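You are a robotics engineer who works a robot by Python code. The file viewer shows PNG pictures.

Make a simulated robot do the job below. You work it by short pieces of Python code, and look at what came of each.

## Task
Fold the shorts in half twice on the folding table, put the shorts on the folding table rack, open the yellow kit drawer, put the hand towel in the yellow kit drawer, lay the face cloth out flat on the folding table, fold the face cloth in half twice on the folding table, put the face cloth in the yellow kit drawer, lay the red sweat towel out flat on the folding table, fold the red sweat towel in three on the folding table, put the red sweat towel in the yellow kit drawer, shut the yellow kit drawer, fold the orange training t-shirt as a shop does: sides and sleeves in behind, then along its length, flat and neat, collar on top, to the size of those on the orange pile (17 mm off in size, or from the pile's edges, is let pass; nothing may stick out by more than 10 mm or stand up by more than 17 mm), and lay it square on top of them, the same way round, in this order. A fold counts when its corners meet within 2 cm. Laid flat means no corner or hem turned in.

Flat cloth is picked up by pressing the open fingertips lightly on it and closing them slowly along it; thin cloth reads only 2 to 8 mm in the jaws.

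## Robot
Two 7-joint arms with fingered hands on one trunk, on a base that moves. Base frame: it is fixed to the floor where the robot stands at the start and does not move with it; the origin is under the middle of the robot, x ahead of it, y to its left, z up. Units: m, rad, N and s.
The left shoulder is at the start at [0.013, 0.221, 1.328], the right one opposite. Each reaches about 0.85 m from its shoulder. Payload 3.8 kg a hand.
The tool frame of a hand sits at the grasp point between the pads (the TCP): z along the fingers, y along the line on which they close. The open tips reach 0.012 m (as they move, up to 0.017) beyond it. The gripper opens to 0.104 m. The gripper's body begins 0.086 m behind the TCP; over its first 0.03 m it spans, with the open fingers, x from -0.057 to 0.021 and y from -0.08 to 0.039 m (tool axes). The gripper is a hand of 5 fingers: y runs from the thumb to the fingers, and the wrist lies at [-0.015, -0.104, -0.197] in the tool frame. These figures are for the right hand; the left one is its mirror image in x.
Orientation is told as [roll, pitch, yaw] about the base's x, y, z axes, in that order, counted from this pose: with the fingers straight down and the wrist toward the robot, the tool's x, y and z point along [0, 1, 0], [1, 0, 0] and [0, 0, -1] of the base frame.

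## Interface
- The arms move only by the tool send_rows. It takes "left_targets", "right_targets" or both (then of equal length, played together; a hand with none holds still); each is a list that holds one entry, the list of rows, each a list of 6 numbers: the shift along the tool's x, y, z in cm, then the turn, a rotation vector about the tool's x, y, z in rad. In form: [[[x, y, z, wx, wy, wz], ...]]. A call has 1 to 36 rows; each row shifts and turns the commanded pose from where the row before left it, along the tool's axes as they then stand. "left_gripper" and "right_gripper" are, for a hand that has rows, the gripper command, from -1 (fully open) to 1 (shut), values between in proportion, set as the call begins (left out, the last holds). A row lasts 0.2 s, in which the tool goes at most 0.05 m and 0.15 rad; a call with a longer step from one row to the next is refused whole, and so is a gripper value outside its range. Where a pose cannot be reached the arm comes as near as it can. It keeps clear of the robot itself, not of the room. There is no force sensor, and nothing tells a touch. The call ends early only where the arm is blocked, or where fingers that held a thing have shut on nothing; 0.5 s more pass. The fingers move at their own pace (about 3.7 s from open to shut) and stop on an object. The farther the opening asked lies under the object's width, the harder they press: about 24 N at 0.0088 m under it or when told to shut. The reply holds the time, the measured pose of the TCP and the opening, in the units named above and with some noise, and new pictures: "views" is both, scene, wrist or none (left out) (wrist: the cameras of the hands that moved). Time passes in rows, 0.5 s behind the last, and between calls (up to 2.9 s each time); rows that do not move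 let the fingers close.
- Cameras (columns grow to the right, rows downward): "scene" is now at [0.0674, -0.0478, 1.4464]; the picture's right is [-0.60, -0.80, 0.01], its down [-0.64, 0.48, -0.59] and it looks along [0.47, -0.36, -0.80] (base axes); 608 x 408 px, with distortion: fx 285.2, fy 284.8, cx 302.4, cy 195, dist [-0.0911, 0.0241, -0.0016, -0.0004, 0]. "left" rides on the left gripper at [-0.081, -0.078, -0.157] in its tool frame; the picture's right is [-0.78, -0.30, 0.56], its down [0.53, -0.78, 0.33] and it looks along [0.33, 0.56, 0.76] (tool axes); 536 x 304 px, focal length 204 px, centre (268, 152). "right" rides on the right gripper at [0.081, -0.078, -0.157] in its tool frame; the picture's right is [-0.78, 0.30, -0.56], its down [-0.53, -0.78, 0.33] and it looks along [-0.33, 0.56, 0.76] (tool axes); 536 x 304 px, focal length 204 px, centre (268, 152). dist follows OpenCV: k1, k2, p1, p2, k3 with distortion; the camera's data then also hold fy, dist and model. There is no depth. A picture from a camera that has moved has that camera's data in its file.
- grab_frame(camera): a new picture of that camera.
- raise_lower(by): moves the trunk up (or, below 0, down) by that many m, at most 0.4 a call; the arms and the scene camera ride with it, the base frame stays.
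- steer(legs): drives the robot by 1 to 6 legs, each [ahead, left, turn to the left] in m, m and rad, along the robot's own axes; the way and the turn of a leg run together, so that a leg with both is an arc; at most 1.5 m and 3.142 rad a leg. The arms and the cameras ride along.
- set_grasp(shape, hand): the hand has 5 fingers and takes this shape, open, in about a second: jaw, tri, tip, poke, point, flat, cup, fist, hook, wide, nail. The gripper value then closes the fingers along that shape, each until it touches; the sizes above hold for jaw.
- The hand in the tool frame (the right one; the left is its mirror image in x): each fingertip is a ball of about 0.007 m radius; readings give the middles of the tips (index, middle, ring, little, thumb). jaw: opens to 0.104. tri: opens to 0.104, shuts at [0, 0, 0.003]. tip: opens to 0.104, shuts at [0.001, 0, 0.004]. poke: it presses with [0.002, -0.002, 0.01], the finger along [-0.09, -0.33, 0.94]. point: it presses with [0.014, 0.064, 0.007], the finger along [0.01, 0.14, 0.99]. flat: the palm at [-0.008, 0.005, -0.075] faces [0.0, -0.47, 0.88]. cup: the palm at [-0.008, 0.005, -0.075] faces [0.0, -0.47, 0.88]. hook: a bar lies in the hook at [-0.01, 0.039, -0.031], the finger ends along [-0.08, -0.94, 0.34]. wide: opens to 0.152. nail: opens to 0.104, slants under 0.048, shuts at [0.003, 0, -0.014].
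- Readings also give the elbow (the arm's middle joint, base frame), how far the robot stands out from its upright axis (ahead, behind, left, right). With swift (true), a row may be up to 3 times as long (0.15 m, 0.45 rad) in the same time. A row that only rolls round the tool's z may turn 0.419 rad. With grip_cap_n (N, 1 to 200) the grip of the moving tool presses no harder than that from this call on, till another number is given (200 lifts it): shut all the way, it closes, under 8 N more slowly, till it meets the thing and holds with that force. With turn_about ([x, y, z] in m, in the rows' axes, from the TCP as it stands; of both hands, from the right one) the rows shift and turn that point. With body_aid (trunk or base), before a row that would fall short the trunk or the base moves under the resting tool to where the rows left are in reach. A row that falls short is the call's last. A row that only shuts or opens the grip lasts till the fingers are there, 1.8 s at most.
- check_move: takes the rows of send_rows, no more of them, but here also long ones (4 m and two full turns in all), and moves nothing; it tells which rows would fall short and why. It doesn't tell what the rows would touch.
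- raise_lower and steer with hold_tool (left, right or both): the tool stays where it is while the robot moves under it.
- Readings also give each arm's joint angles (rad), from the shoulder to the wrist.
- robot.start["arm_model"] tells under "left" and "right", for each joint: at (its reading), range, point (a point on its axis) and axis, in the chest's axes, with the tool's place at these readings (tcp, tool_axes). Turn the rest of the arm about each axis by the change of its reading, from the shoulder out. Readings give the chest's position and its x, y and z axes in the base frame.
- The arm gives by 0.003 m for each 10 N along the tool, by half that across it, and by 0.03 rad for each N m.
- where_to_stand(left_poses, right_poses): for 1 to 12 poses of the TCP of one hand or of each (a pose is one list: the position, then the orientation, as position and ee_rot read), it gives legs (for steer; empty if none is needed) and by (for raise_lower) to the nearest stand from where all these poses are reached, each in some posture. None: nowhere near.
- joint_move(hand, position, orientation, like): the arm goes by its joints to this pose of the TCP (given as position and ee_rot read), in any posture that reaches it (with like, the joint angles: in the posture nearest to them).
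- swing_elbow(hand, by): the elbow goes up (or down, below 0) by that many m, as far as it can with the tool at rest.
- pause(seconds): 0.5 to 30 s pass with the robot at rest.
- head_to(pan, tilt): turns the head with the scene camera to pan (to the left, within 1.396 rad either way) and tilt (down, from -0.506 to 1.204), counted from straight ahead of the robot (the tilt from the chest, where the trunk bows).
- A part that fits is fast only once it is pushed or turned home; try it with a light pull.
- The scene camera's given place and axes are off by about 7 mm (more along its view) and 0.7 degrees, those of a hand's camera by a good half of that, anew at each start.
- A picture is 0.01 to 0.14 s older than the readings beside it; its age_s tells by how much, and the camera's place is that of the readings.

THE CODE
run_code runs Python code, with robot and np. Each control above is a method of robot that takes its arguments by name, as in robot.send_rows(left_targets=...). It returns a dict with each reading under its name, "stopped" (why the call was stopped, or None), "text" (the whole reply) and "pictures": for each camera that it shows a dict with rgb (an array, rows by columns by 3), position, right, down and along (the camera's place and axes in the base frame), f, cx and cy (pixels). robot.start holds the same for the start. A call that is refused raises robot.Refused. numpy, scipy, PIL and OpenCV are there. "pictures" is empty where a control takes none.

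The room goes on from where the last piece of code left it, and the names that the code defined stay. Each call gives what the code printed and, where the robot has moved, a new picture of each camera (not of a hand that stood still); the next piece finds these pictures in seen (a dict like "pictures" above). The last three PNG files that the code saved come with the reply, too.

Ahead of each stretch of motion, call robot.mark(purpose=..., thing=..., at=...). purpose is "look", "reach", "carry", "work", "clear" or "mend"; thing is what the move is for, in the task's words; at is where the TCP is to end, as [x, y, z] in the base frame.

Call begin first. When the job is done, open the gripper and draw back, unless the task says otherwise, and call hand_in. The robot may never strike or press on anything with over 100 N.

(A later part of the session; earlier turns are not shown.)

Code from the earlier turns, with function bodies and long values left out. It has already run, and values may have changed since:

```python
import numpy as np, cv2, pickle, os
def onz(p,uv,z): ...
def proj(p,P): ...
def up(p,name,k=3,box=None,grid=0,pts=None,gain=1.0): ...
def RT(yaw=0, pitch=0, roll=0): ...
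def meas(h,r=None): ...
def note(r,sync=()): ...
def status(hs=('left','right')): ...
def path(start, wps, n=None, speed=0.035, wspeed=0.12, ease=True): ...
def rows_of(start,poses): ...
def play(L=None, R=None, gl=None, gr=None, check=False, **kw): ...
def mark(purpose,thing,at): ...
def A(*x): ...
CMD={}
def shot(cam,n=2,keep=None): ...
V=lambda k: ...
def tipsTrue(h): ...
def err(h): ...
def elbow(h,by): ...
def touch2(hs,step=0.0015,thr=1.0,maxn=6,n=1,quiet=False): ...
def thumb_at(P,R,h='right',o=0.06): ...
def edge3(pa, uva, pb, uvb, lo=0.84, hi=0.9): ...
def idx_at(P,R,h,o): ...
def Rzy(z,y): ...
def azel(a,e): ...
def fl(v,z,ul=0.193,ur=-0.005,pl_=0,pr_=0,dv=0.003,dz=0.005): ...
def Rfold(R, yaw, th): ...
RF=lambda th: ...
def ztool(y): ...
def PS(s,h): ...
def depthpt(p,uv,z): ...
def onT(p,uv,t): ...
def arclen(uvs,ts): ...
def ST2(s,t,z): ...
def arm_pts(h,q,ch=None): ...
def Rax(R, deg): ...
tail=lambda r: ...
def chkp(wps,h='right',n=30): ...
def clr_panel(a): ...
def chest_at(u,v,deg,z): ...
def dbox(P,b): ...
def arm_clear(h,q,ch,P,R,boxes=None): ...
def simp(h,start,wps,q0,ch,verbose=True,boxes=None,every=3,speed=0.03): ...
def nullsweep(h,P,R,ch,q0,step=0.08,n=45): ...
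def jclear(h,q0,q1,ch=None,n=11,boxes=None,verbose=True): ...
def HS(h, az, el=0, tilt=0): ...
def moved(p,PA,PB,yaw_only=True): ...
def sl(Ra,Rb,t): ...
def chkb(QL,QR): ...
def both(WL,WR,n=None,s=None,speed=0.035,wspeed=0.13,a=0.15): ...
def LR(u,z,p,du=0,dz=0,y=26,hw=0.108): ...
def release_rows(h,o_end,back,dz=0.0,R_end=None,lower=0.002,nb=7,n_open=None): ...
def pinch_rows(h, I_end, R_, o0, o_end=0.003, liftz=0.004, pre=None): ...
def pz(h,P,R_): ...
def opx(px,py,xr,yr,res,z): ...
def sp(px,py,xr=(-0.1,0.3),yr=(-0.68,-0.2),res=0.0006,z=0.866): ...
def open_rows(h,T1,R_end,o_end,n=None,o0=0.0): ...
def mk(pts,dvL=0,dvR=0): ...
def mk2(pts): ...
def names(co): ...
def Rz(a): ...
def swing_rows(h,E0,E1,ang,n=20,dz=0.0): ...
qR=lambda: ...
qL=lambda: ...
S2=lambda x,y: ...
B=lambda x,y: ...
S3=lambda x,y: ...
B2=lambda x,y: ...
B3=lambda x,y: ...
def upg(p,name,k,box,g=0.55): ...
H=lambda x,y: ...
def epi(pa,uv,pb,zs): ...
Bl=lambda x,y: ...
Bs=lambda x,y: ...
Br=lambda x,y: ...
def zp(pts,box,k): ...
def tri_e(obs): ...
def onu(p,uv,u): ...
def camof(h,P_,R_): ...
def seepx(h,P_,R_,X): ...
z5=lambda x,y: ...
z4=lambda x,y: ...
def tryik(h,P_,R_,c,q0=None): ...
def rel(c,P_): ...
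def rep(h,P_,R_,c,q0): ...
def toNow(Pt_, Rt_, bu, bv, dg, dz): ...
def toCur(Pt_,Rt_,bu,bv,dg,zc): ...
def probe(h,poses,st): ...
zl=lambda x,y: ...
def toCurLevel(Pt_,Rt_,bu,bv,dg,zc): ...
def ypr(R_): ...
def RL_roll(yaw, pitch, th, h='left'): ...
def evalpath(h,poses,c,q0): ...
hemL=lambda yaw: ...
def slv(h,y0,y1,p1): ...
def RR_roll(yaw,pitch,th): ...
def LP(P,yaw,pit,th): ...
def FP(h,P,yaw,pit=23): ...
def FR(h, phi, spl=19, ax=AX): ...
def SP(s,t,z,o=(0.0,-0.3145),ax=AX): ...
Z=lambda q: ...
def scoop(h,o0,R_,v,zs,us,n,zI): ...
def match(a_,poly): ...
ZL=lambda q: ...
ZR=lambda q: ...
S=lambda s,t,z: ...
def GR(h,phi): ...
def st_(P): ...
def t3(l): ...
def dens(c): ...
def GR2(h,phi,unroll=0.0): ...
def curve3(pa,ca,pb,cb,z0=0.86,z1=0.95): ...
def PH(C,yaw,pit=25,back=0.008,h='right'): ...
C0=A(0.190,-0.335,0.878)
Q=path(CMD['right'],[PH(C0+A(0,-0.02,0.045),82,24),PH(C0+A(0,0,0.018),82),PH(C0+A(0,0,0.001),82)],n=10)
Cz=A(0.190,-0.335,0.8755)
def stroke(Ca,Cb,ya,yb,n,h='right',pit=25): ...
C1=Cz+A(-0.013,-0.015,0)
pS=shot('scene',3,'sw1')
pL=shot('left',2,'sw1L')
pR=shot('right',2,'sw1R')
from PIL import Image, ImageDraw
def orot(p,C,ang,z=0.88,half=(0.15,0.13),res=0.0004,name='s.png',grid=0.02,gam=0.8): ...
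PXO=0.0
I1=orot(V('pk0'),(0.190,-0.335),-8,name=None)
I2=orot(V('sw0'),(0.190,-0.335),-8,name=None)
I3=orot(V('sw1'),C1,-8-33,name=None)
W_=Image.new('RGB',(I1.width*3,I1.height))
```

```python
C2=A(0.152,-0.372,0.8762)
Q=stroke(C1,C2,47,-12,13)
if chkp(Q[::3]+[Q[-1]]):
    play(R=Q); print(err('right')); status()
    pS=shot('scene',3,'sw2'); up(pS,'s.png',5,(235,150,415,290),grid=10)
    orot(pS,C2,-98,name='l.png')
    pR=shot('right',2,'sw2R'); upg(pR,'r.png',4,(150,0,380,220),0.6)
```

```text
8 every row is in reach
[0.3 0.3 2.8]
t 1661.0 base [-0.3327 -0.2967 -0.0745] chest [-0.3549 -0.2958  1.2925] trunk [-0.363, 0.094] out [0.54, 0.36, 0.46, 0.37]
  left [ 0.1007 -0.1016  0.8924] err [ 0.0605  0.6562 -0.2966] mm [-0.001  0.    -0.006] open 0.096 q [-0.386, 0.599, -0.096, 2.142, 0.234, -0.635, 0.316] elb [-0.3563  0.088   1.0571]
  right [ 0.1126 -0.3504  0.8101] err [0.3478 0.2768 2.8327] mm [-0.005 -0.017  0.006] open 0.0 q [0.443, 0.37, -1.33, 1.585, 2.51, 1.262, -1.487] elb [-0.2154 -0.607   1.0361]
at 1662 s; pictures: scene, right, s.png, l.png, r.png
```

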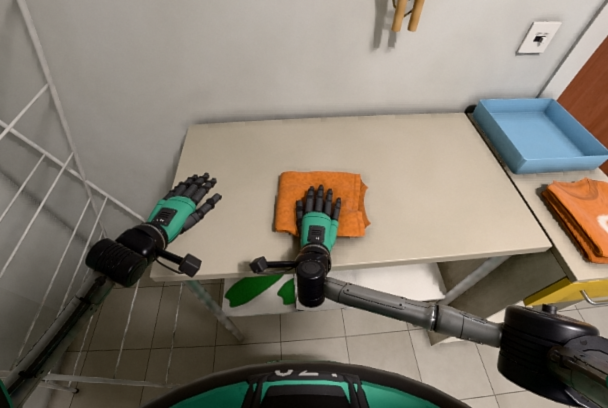

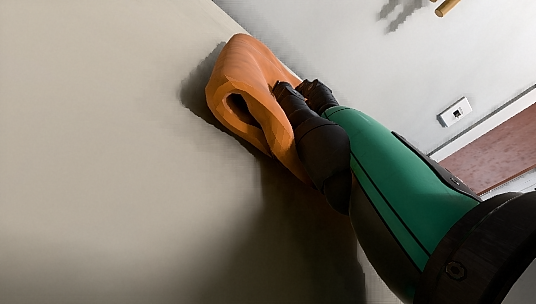

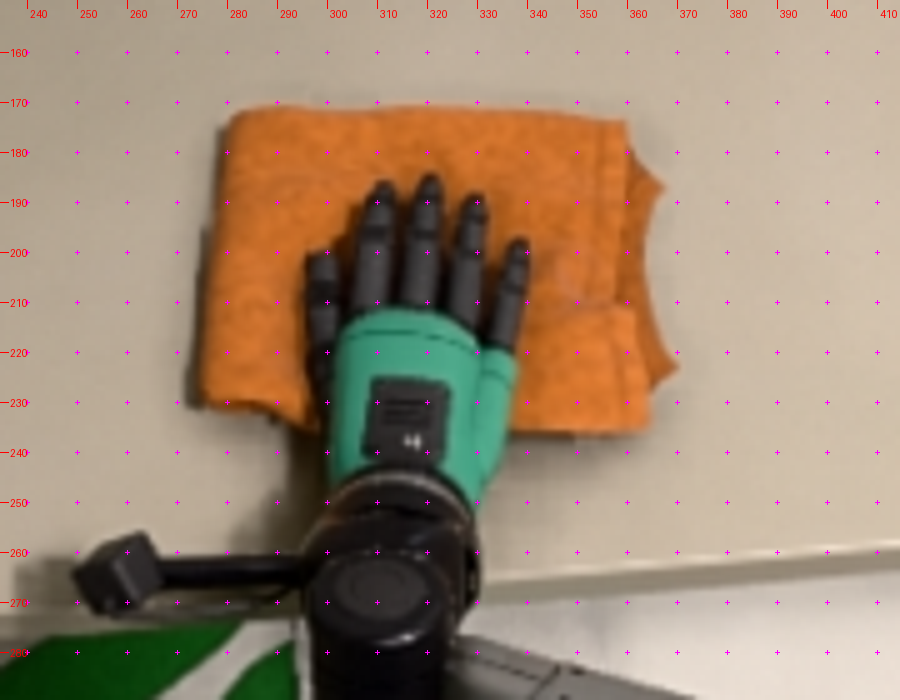

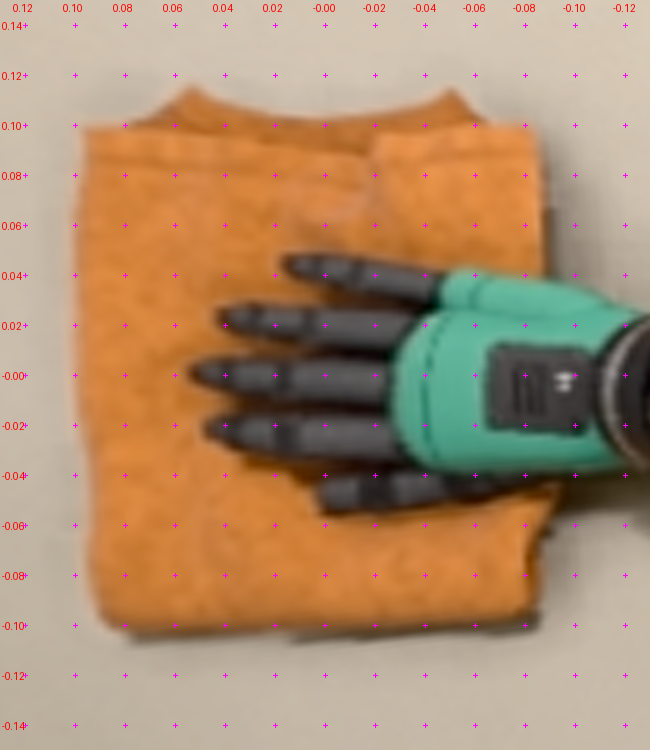

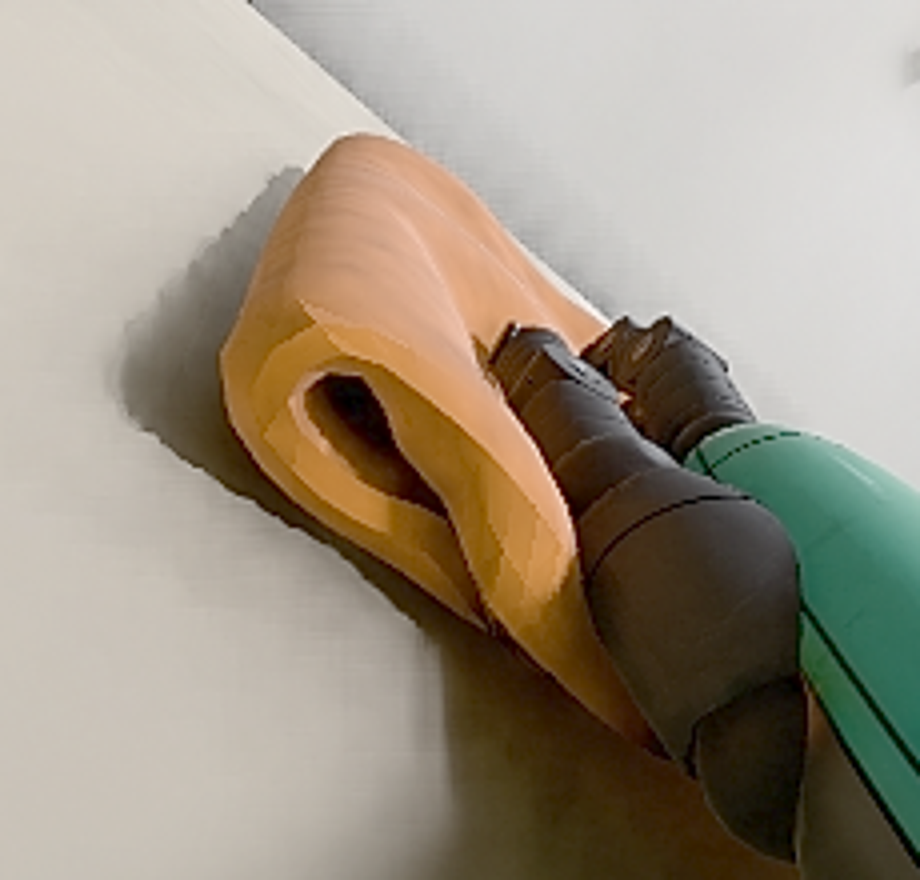

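```python
C3=A(0.155,-0.372,0.878)
WR=[PH(C2+A(0,-0.005,0.035),-10),PH(A(0.165,-0.50,0.955),25,24),PH(A(0.175,-0.585,0.965),58,22),PH(A(0.18,-0.62,0.965),60,10)]
WL=[CMD['left'],FP('left',A(0.145,-0.17,0.955),-12,20),PH(C3+A(0,0.05,0.06),-6,22,back=-0.005,h='left'),PH(C3+A(0,0,0.025),-3,23,back=-0.005,h='left')]
QL,QR=both(WL,WR,n=20,s=np.array([0,0.15,0.48,0.8,1.0]))
C4=A(0.068,-0.365,0.876)
W=WL[1:]+[PH(C3,-3,23,back=-0.005,h='left')]+[PH(C3+(C4-C3)*f_,-3-86*f_,23,back=-0.005,h='left') for f_ in np.linspace(0.125,1,8)]
t=robot.check_move(left_targets=[rows_of(CMD['left'],W).tolist()])['text']; print([l for l in t.split('\n') if 'fingertips' not in l])
if chkb(QL,QR):
    mark('reach','orange training t-shirt',C3)
    play(L=QL,R=QR); status()
    pS=shot('scene',3,'sw3'); up(pS,'s.png',5,(235,150,415,290),grid=10)
    pR=shot('right',2,'sw3R'); upg(pR,'r.png',4,(100,0,380,250),0.6)
    pL=shot('left',2,'sw3L'); upg(pL,'l.png',4,(200,0,480,250),0.6)
```

```text
["left hand would fall short: row 3, 4, 5, 6, 7, 8, 9 (row 3: the arm would meet the robot's body; short by 0.062 m and 0.07 rad; another posture of the arm reaches the last pose; with body_aid the robot looks for a place from which the rows are in reach)"]
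left max step 3.43 0.02
right max step 3.48 0.109
['every row is in reach']
t 1666.1 base [-0.3327 -0.2967 -0.0745] chest [-0.3544 -0.2963  1.2924] trunk [-0.363, 0.094] out [0.59, 0.36, 0.3, 0.53]
  left [ 0.1246 -0.3822  0.8379] err [-0.4857  0.2924 -0.4257] mm [ 0.003  0.001 -0.009] open 0.096 q [0.152, 0.038, -0.871, 1.534, -0.798, -0.998, 1.161] elb [-0.2436 -0.0939  1.0039]
  right [ 0.1379 -0.6627  0.9065] err [-0.6123 -0.2868  0.1243] mm [ 0.004 -0.004 -0.004] open 0.0 q [0.895, 1.117, -1.211, 1.269, 2.258, -0.906, -1.447] elb [-0.2257 -0.7787  1.2011]
at 1666 s; pictures: scene, right, left, s.png, r.png, l.png
```

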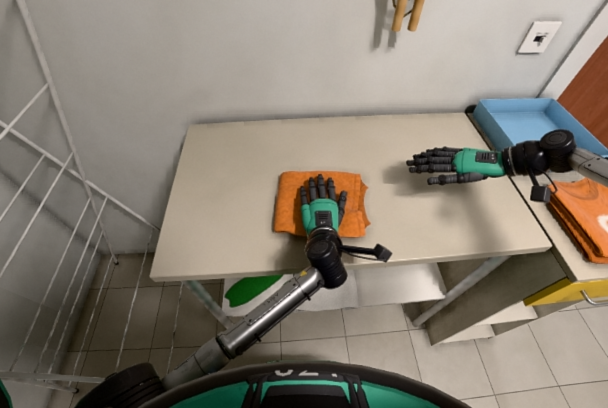

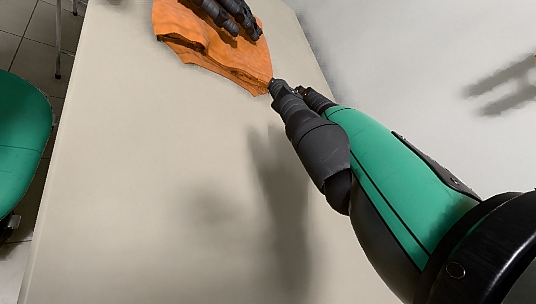

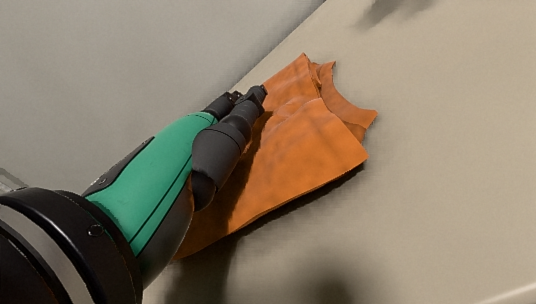

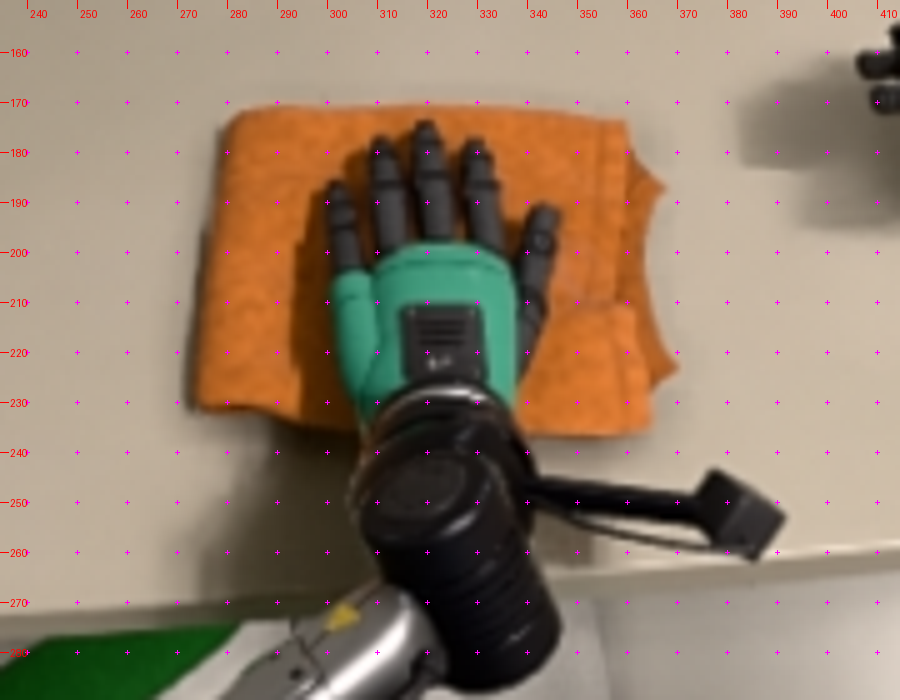

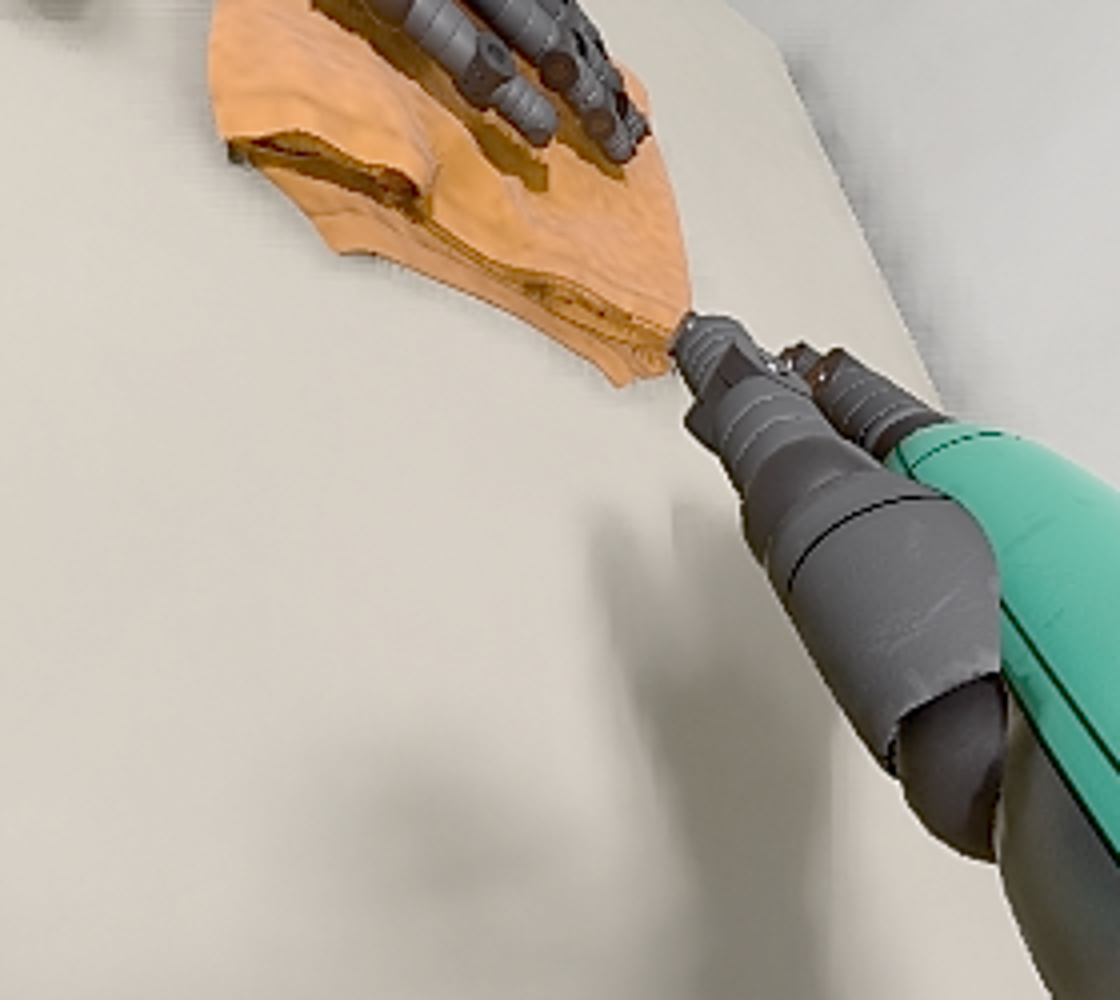

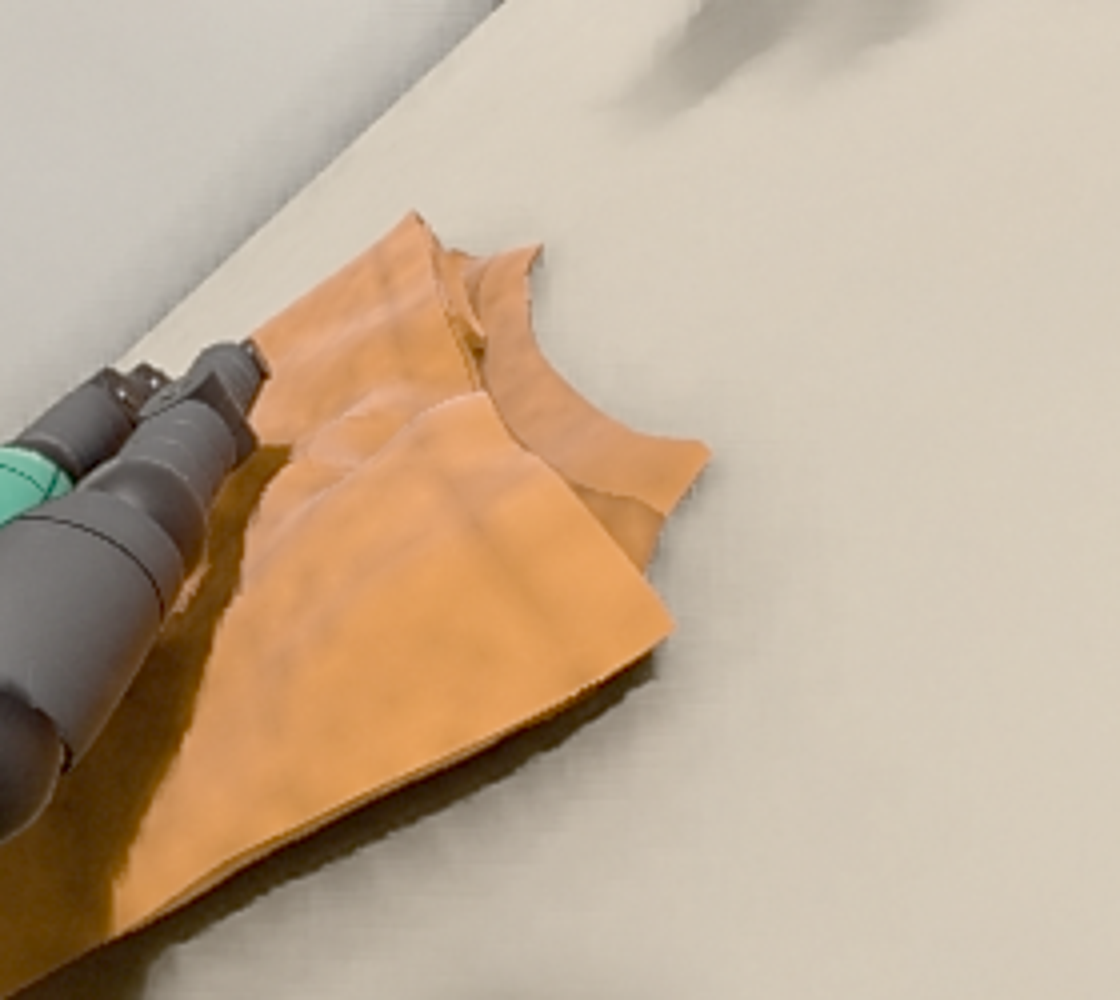

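```python
def strokeL(Ca,Cb,ya,yb,n,pw=2.0):
    out=[]
    for k in range(1,n+1):
        t=k/n; a=0.15; t=(t*t/(2*a) if t<a else (1-a-(1-t)**2/(2*a) if t>1-a else t-a/2))/(1-a)
        C=Ca+(Cb-Ca)*A(t**pw,t,t); out.append(PH(C,ya+(yb-ya)*t,23,back=-0.005,h='left'))
    return out
for C4 in (A(0.07,-0.345,0.876),A(0.07,-0.32,0.876)):
    W=[PH(C3+A(0,0,0.01),-3,23,back=-0.005,h='left'),PH(C3,-3,23,back=-0.005,h='left')]+strokeL(C3,C4,-3,-88,20)
    t=robot.check_move(left_targets=[rows_of(CMD['left'],W).tolist()])['text']; print([l for l in t.split('\n') if 'fingertips' not in l])
```

```text
['every row is in reach']
['every row is in reach']
at 1666 s; pictures: scene
```

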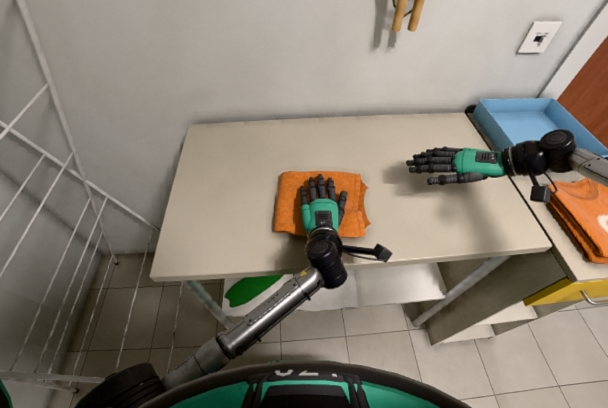

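```python
play(L=path(CMD['left'],[PH(C3+A(0,0,0.001),-3,23,back=-0.005,h='left')],n=4)); print(err('left'))
C3z=C3+A(0,0,-0.0015); play(L=[PH(C3z,-3,23,back=-0.005,h='left')]); print(err('left'))
C4=A(0.078,-0.33,0.8765)
mark('work','orange training t-shirt',C4)
play(L=strokeL(C3z,C4,-3,-88,21)); print(err('left')); status()
pS=shot('scene',3,'sw4'); up(pS,'s.png',5,(215,170,395,310),grid=10)
orot(pS,(0.078,-0.33),0,z=0.875,name='l.png')
pL=shot('left',2,'sw4L'); upg(pL,'r.png',4,(200,0,480,250),0.6)
```

```text
[ 0.3 -0.3  2. ]
[ 0.5 -0.1  3.2]
[ 2.5 -0.1  4.3]
t 1673.0 base [-0.3327 -0.2967 -0.0745] chest [-0.3547 -0.2962  1.2924] trunk [-0.363, 0.094] out [0.59, 0.36, 0.46, 0.53]
  left [ 0.0682 -0.3006  0.8157] err [ 2.482  -0.1039  4.3061] mm [-0.018 -0.003  0.008] open 0.0 q [1.223, 0.654, -2.103, 1.438, 0.18, 0.459, 0.824] elb [-0.0626  0.0618  1.188 ]
  right [ 0.1378 -0.6625  0.9065] err [-0.6938 -0.1713  0.1243] mm [ 0.003 -0.005 -0.004] open 0.0 q [0.894, 1.115, -1.211, 1.267, 2.258, -0.906, -1.449] elb [-0.2254 -0.7778  1.2009]
at 1674 s; pictures: scene, left, s.png, l.png, r.png
```

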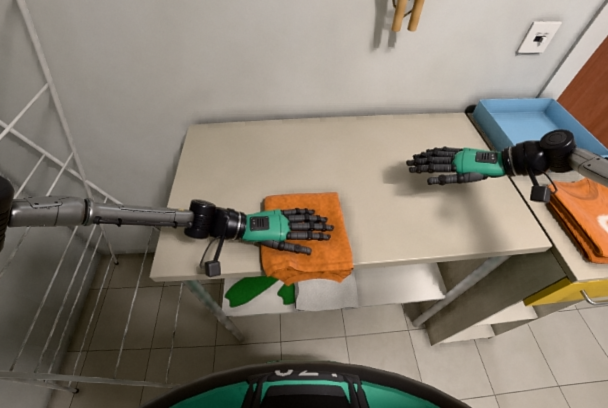

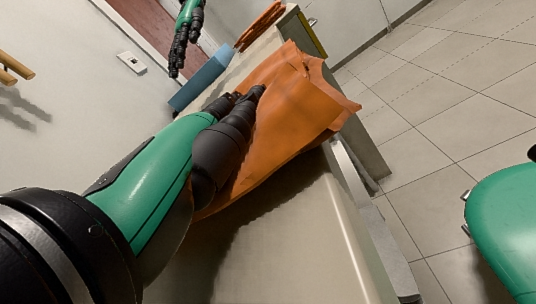

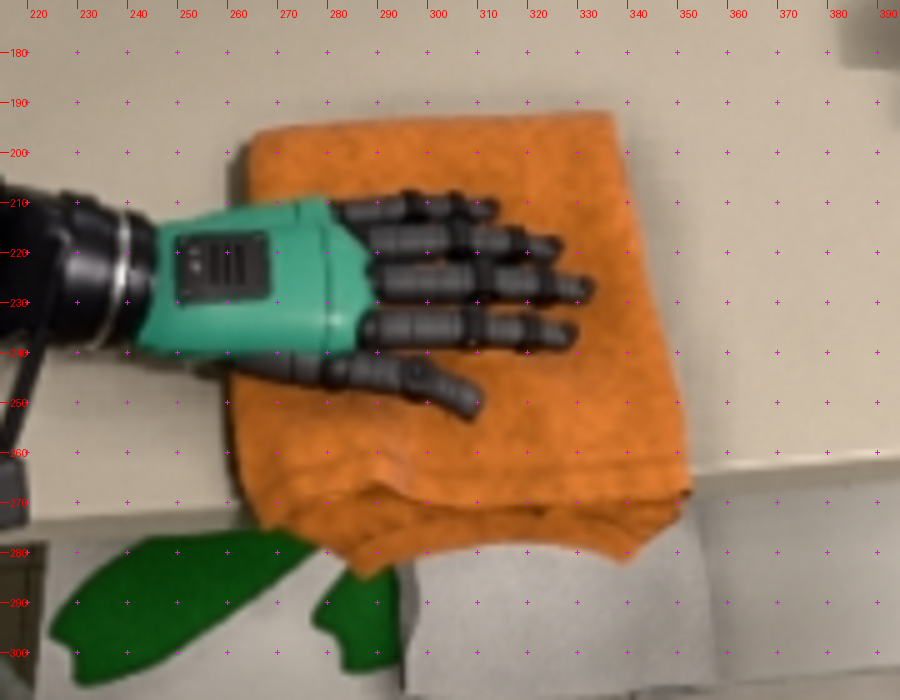

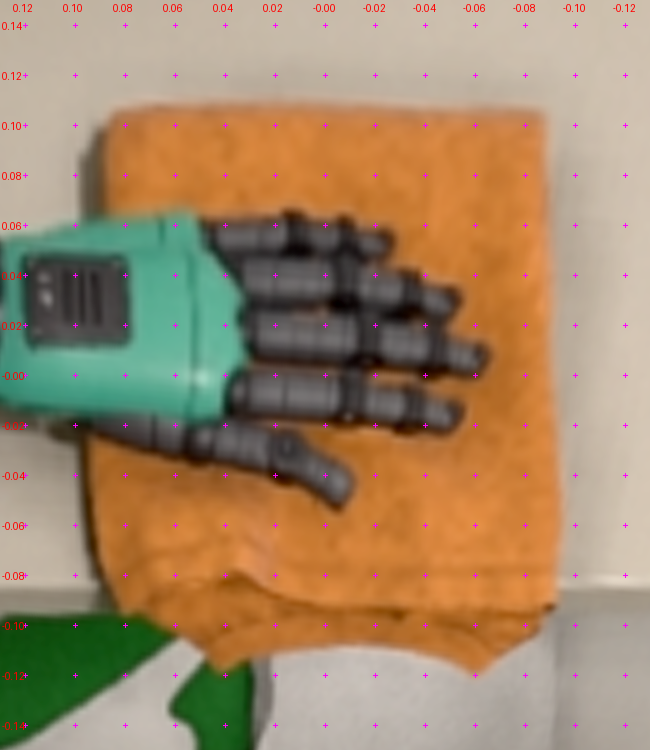

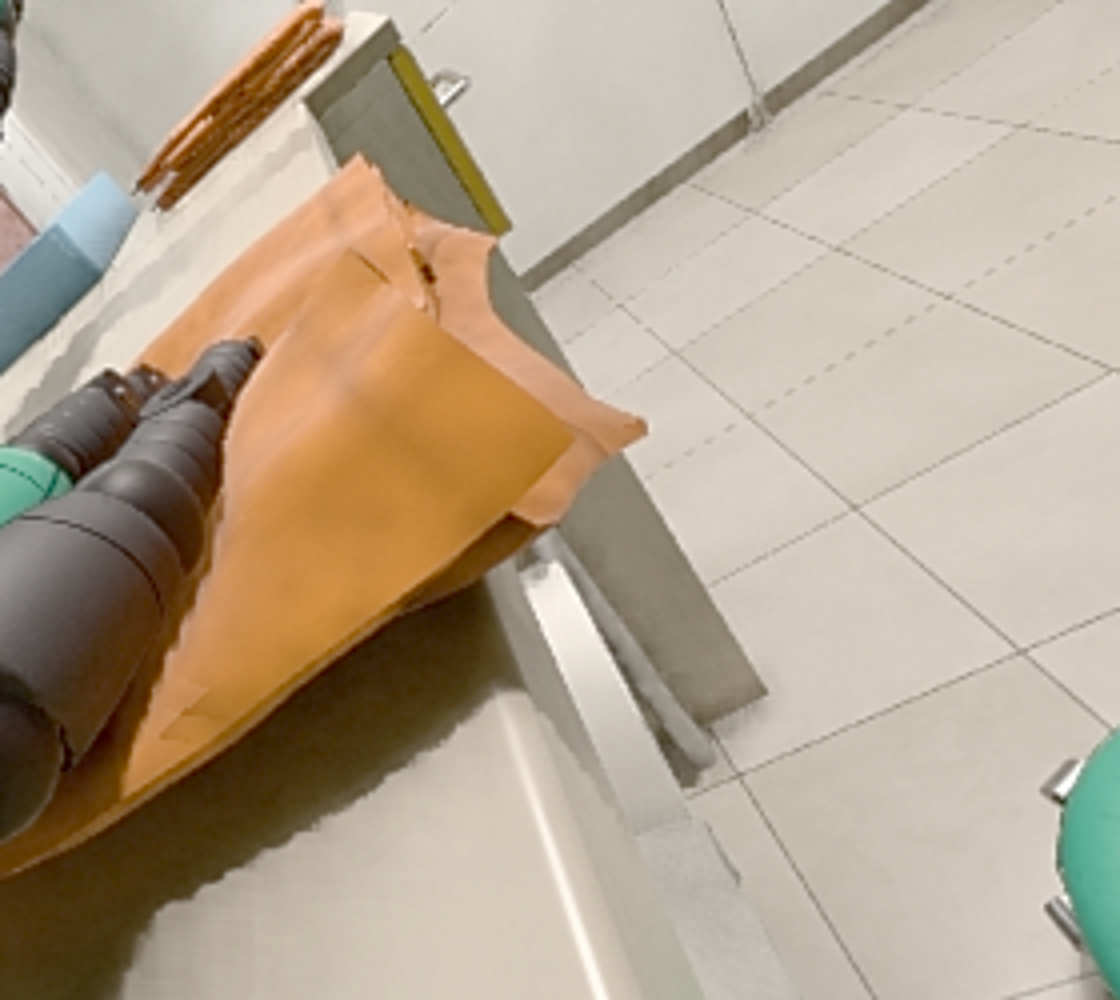

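```python
C5=A(0.066,-0.33,0.8765)
play(L=strokeL(C4,C5,-88,-91,4,pw=1.0))
WL=[PH(C5+A(0,0.003,0.03),-90,23,back=-0.005,h='left'),PH(A(0.10,-0.22,0.96),-62,20,h='left'),PH(A(0.13,-0.17,0.975),-35,14,h='left'),PH(A(0.14,-0.16,0.985),-25,8,h='left')]
WR=[CMD['right'],PH(A(0.17,-0.59,0.975),48,6),PH(A(0.15,-0.55,0.985),36,4),PH(A(0.14,-0.53,0.99),30,4)]
QL,QR=both(WL,WR,n=16,s=np.array([0,0.2,0.55,0.85,1.0]))
if chkb(QL,QR):
    mark('clear','orange training t-shirt',WL[-1][0])
    play(L=QL,R=QR); status()
    pS=shot('scene',3,'sw5'); up(pS,'s.png',8,(245,190,370,305),grid=10)
    orot(pS,(0.066,-0.33),0,z=0.875,name='l.png')
```

```text
left max step 3.44 0.118
right max step 1.54 0.052
['every row is in reach']
t 1680.4 base [-0.3327 -0.2967 -0.0745] chest [-0.3555 -0.2969  1.2924] trunk [-0.363, 0.094] out [0.54, 0.36, 0.56, 0.57]
  left [ 0.0814 -0.1475  0.9317] err [-0.9092 -0.0329 -0.2209] mm [ 0.003 -0.004 -0.003] open 0.0 q [1.103, 1.286, -1.677, 2.25, 0.319, -0.723, 1.148] elb [-0.1832  0.1861  1.2371]
  right [ 0.0777 -0.5499  0.9376] err [-0.3542 -0.6942  0.5929] mm [ 0.002 -0.003  0.001] open 0.0 q [0.951, 1.328, -1.388, 2.066, 0.991, -0.562, 0.332] elb [-0.2691 -0.8018  1.2371]
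at 1680 s; pictures: scene, right, left, s.png, l.png
```

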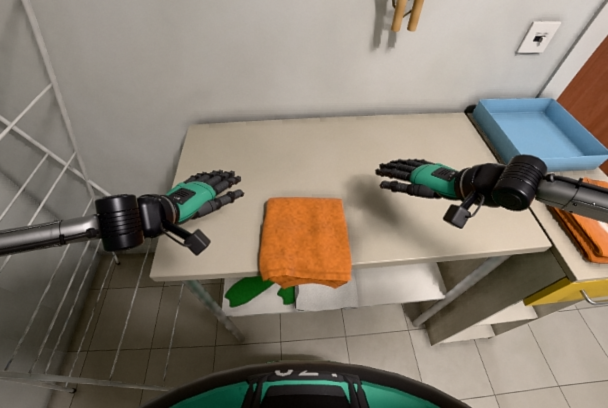

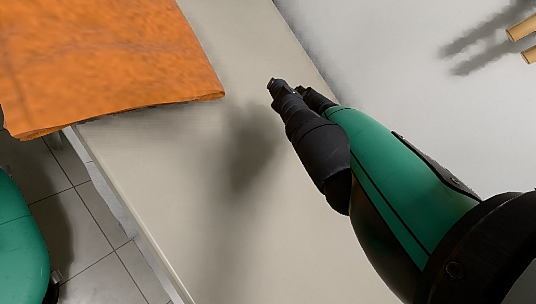

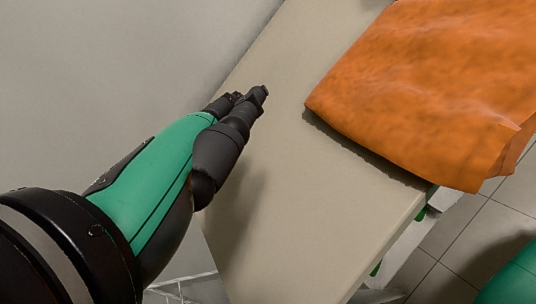

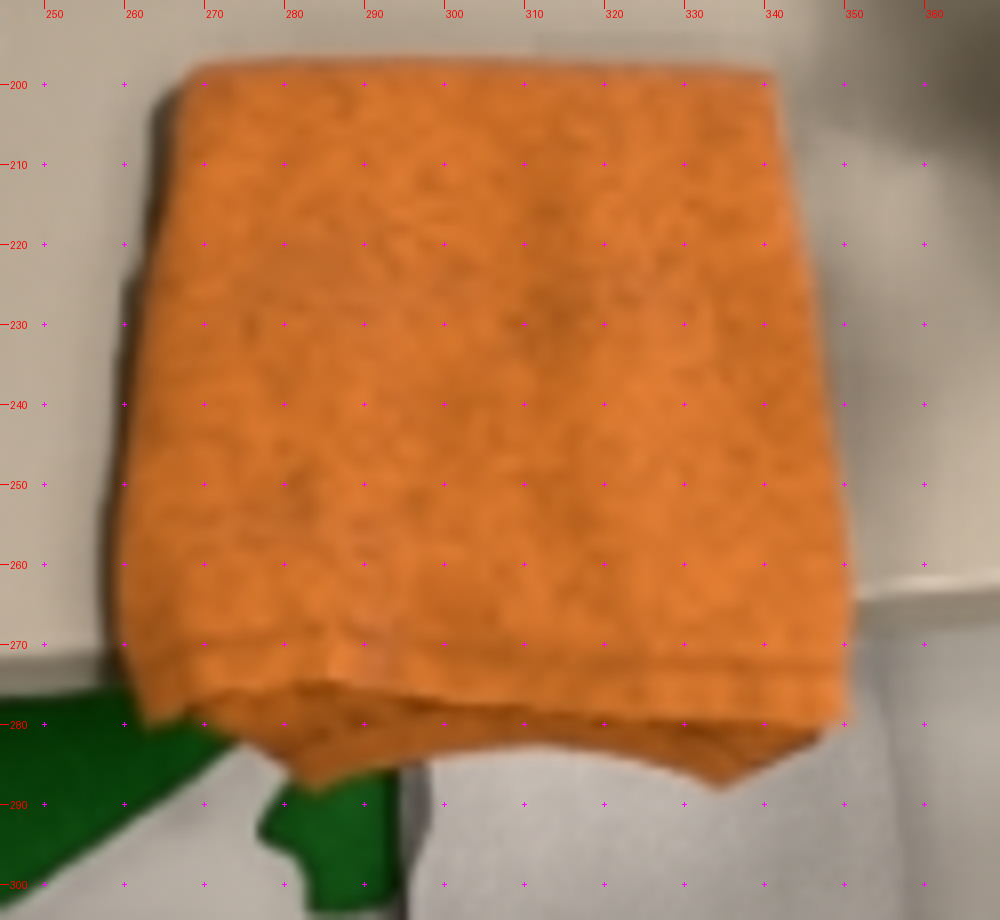

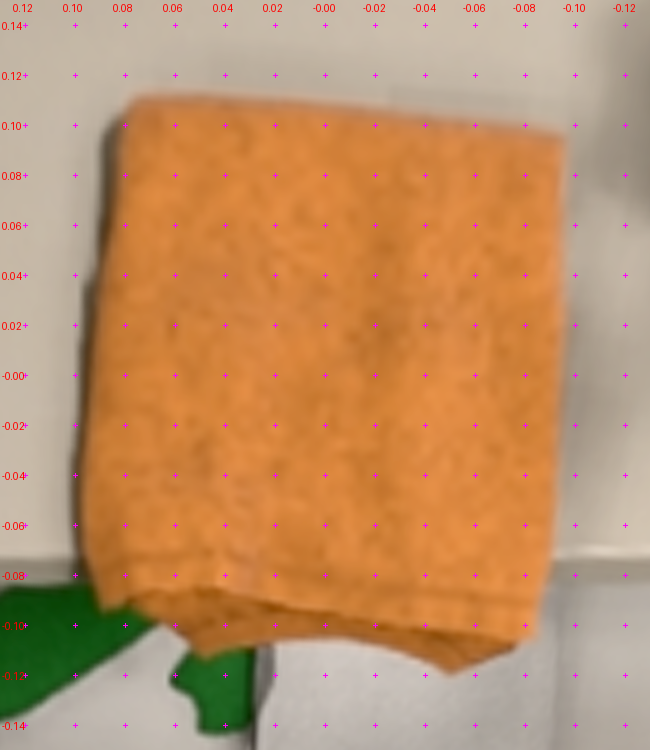

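```python
a=V('pk0')['rgb'].astype(int); b=V('sw5')['rgb'].astype(int); c=V('hem5')['rgb'].astype(int)
W_=np.concatenate([c[:408,:170],b[:408,:170],np.clip(128+3*(b-c),0,255)[:408,:170]],1).astype(np.uint8); Image.fromarray(W_).resize((1020,816)).save('s.png')
mark('reach','orange training t-shirt',A(0.0,-0.335,0.885))
elbow('left',-0.2); elbow('right',-0.2); status()
```

```text
left elbow [-0.3165  0.067   1.0379] [-0.204, 0.529, -0.131, 2.251, 0.438, -1.096, 0.086] []
right elbow [-0.3316 -0.6753  1.0421] [-0.051, 0.562, -0.024, 2.07, 0.806, -1.215, -0.311] []
t 1685.4 base [-0.3327 -0.2967 -0.0745] chest [-0.3544 -0.2959  1.2918] trunk [-0.363, 0.094] out [0.54, 0.36, 0.44, 0.45]
  left [ 0.082  -0.1467  0.9318] err [-0.2637  0.7693 -0.1209] mm [ 0.002 -0.001  0.003] open 0.0 q [-0.201, 0.531, -0.134, 2.253, 0.435, -1.098, 0.091] elb [-0.3161  0.0679  1.0371]
  right [ 0.0777 -0.5494  0.9366] err [-0.3679 -0.1844 -0.4071] mm [-0.    -0.005  0.004] open 0.0 q [-0.051, 0.562, -0.024, 2.07, 0.806, -1.215, -0.311] elb [-0.3316 -0.6753  1.0421]
at 1685 s; pictures: scene, s.png
```

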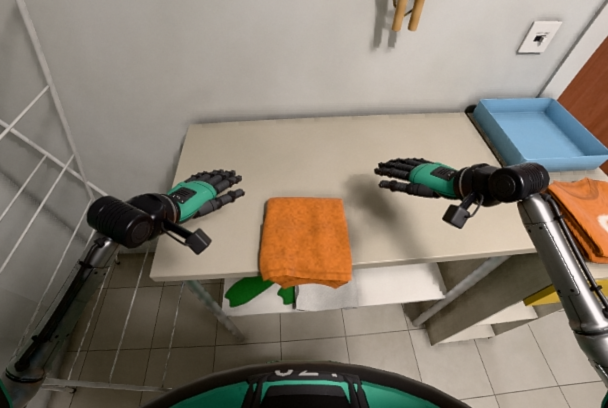

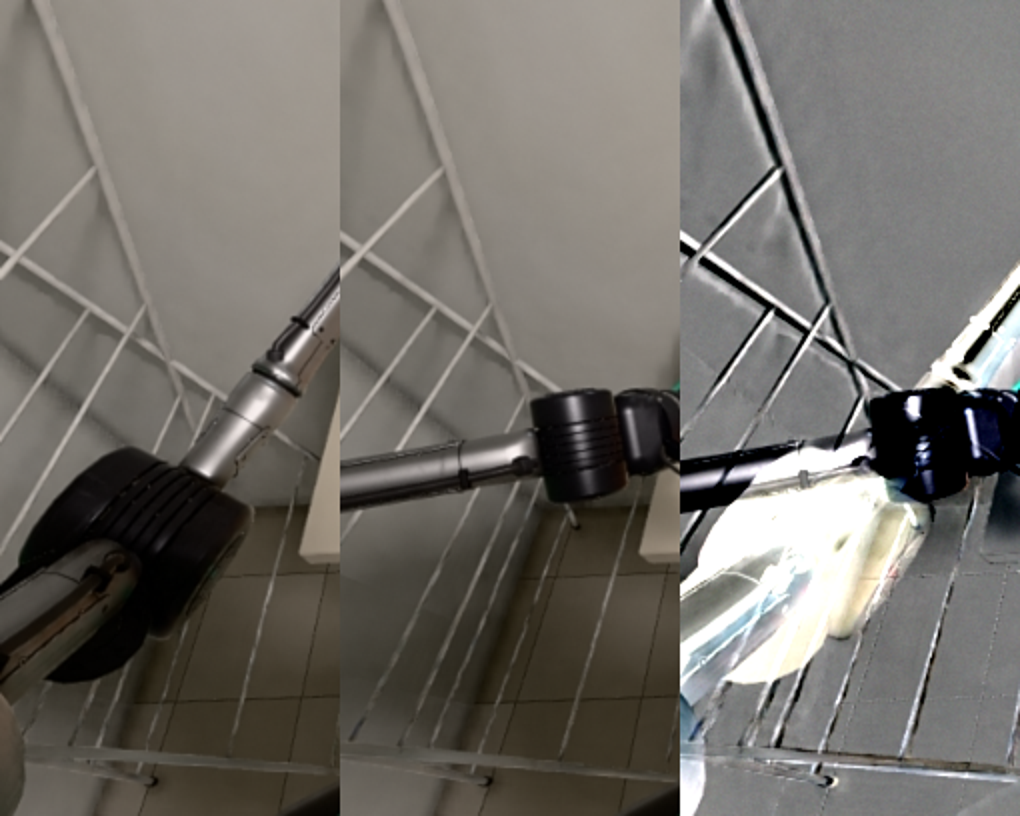

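```python
p=shot('scene',3,'sw6')
c=V('hem5')['rgb'].astype(int); s4=V('sw4')['rgb'].astype(int); b=p['rgb'].astype(int)
W_=np.concatenate([np.clip(128+3*(s4-c),0,255)[:408,:170],b[:408,:170],np.clip(128+3*(b-c),0,255)[:408,:170]],1).astype(np.uint8); Image.fromarray(W_).resize((1530,1224),Image.BICUBIC).save('s.png')
print(onz(V('hem5'),(76.5,390),0.0),onz(p,(73.5,390.5),0.0))
```

```text
[-0.1438  0.6747  0.    ] [-0.1454  0.6868  0.    ]
at 1685 s; pictures: s.png
```

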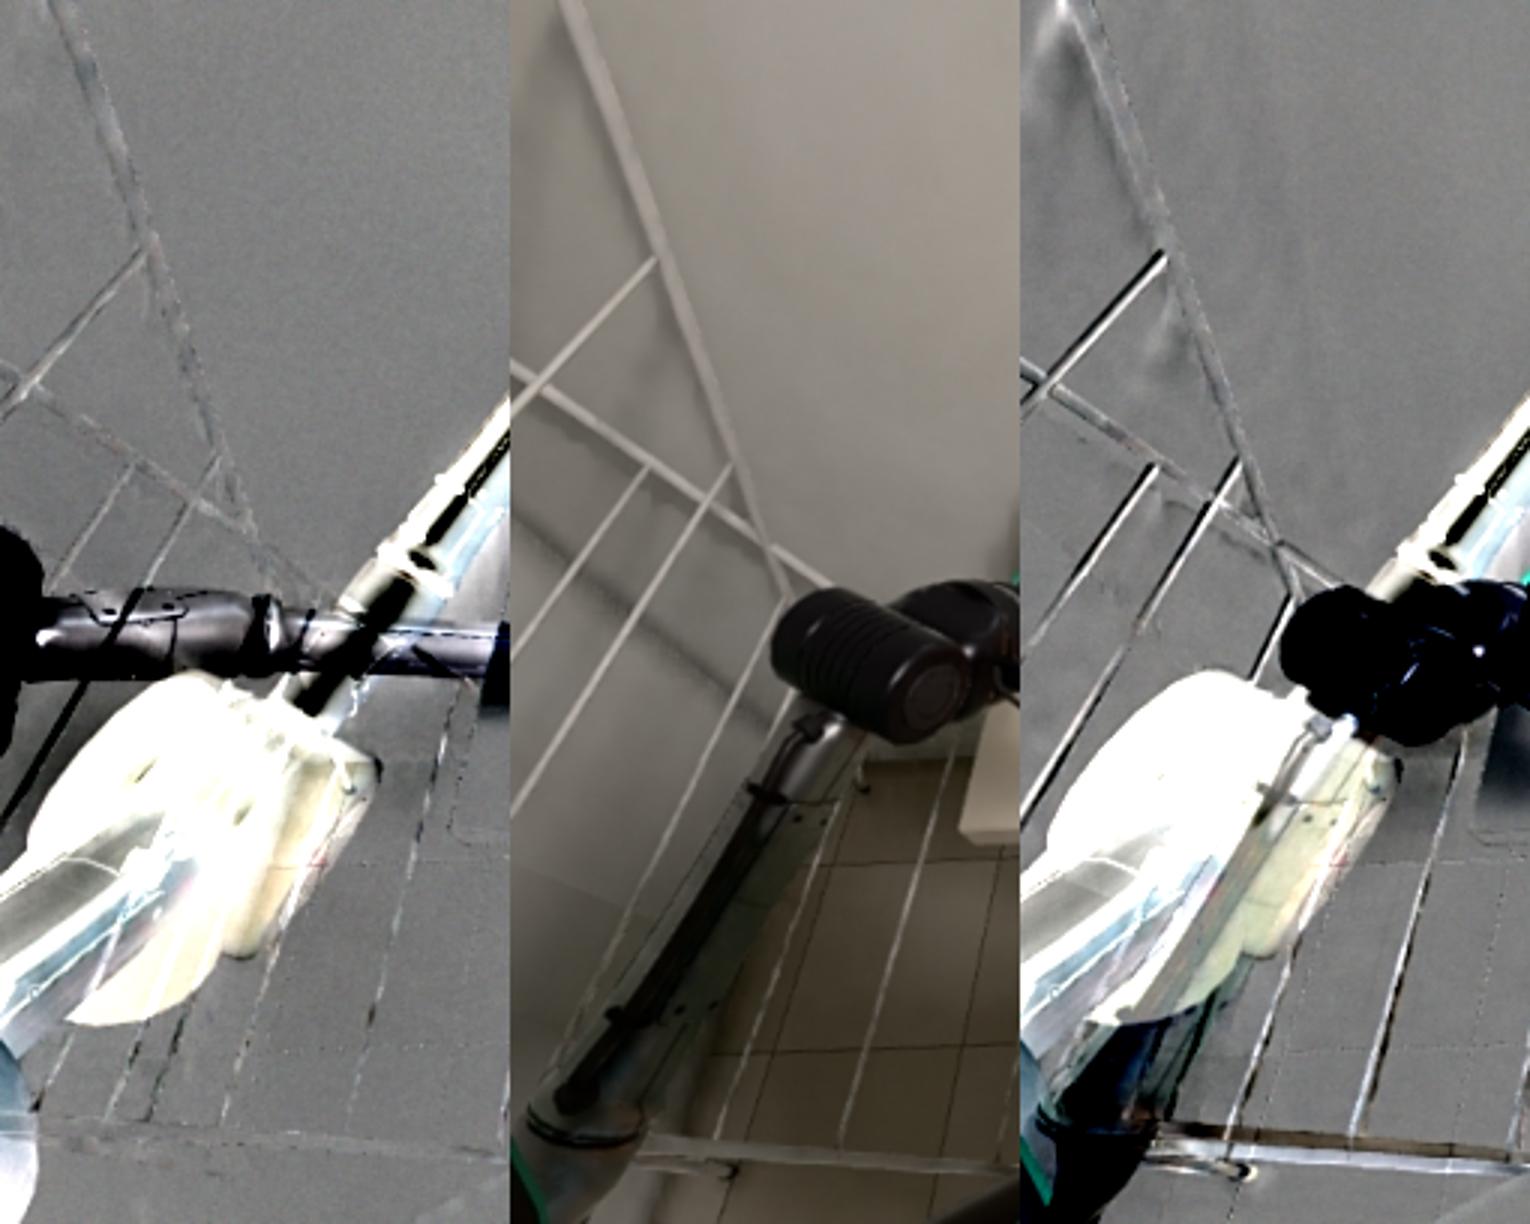

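```python
note(robot.set_grasp(shape='jaw',hand='right')); note(robot.set_grasp(shape='jaw',hand='left'))
for h in ('left','right'): CMD[h]=meas(h)
for yaw,pit in ((15,25),(25,25),(25,40),(35,35),(35,50)):
    R_=RT(yaw,pit)
    W=[thumb_at(A(-0.02,-0.42,0.94),R_,'right',0.04),thumb_at(A(-0.055,-0.335,0.895),R_,'right',0.04),thumb_at(A(-0.04,-0.33,0.862),R_,'right',0.04),thumb_at(A(-0.0,-0.33,0.88),R_,'right',0.0)]
    print(yaw,pit,end=' '); chkp(W)
upg(V('sw3R'),'r.png',8,(145,15,290,110),0.55)
```

```text
15 25 9 every row is in reach
25 25 9 every row is in reach
25 40 9 every row is in reach
35 35 9 every row is in reach
35 50 10 every row is in reach
at 1688 s; pictures: scene, right, left, r.png
```

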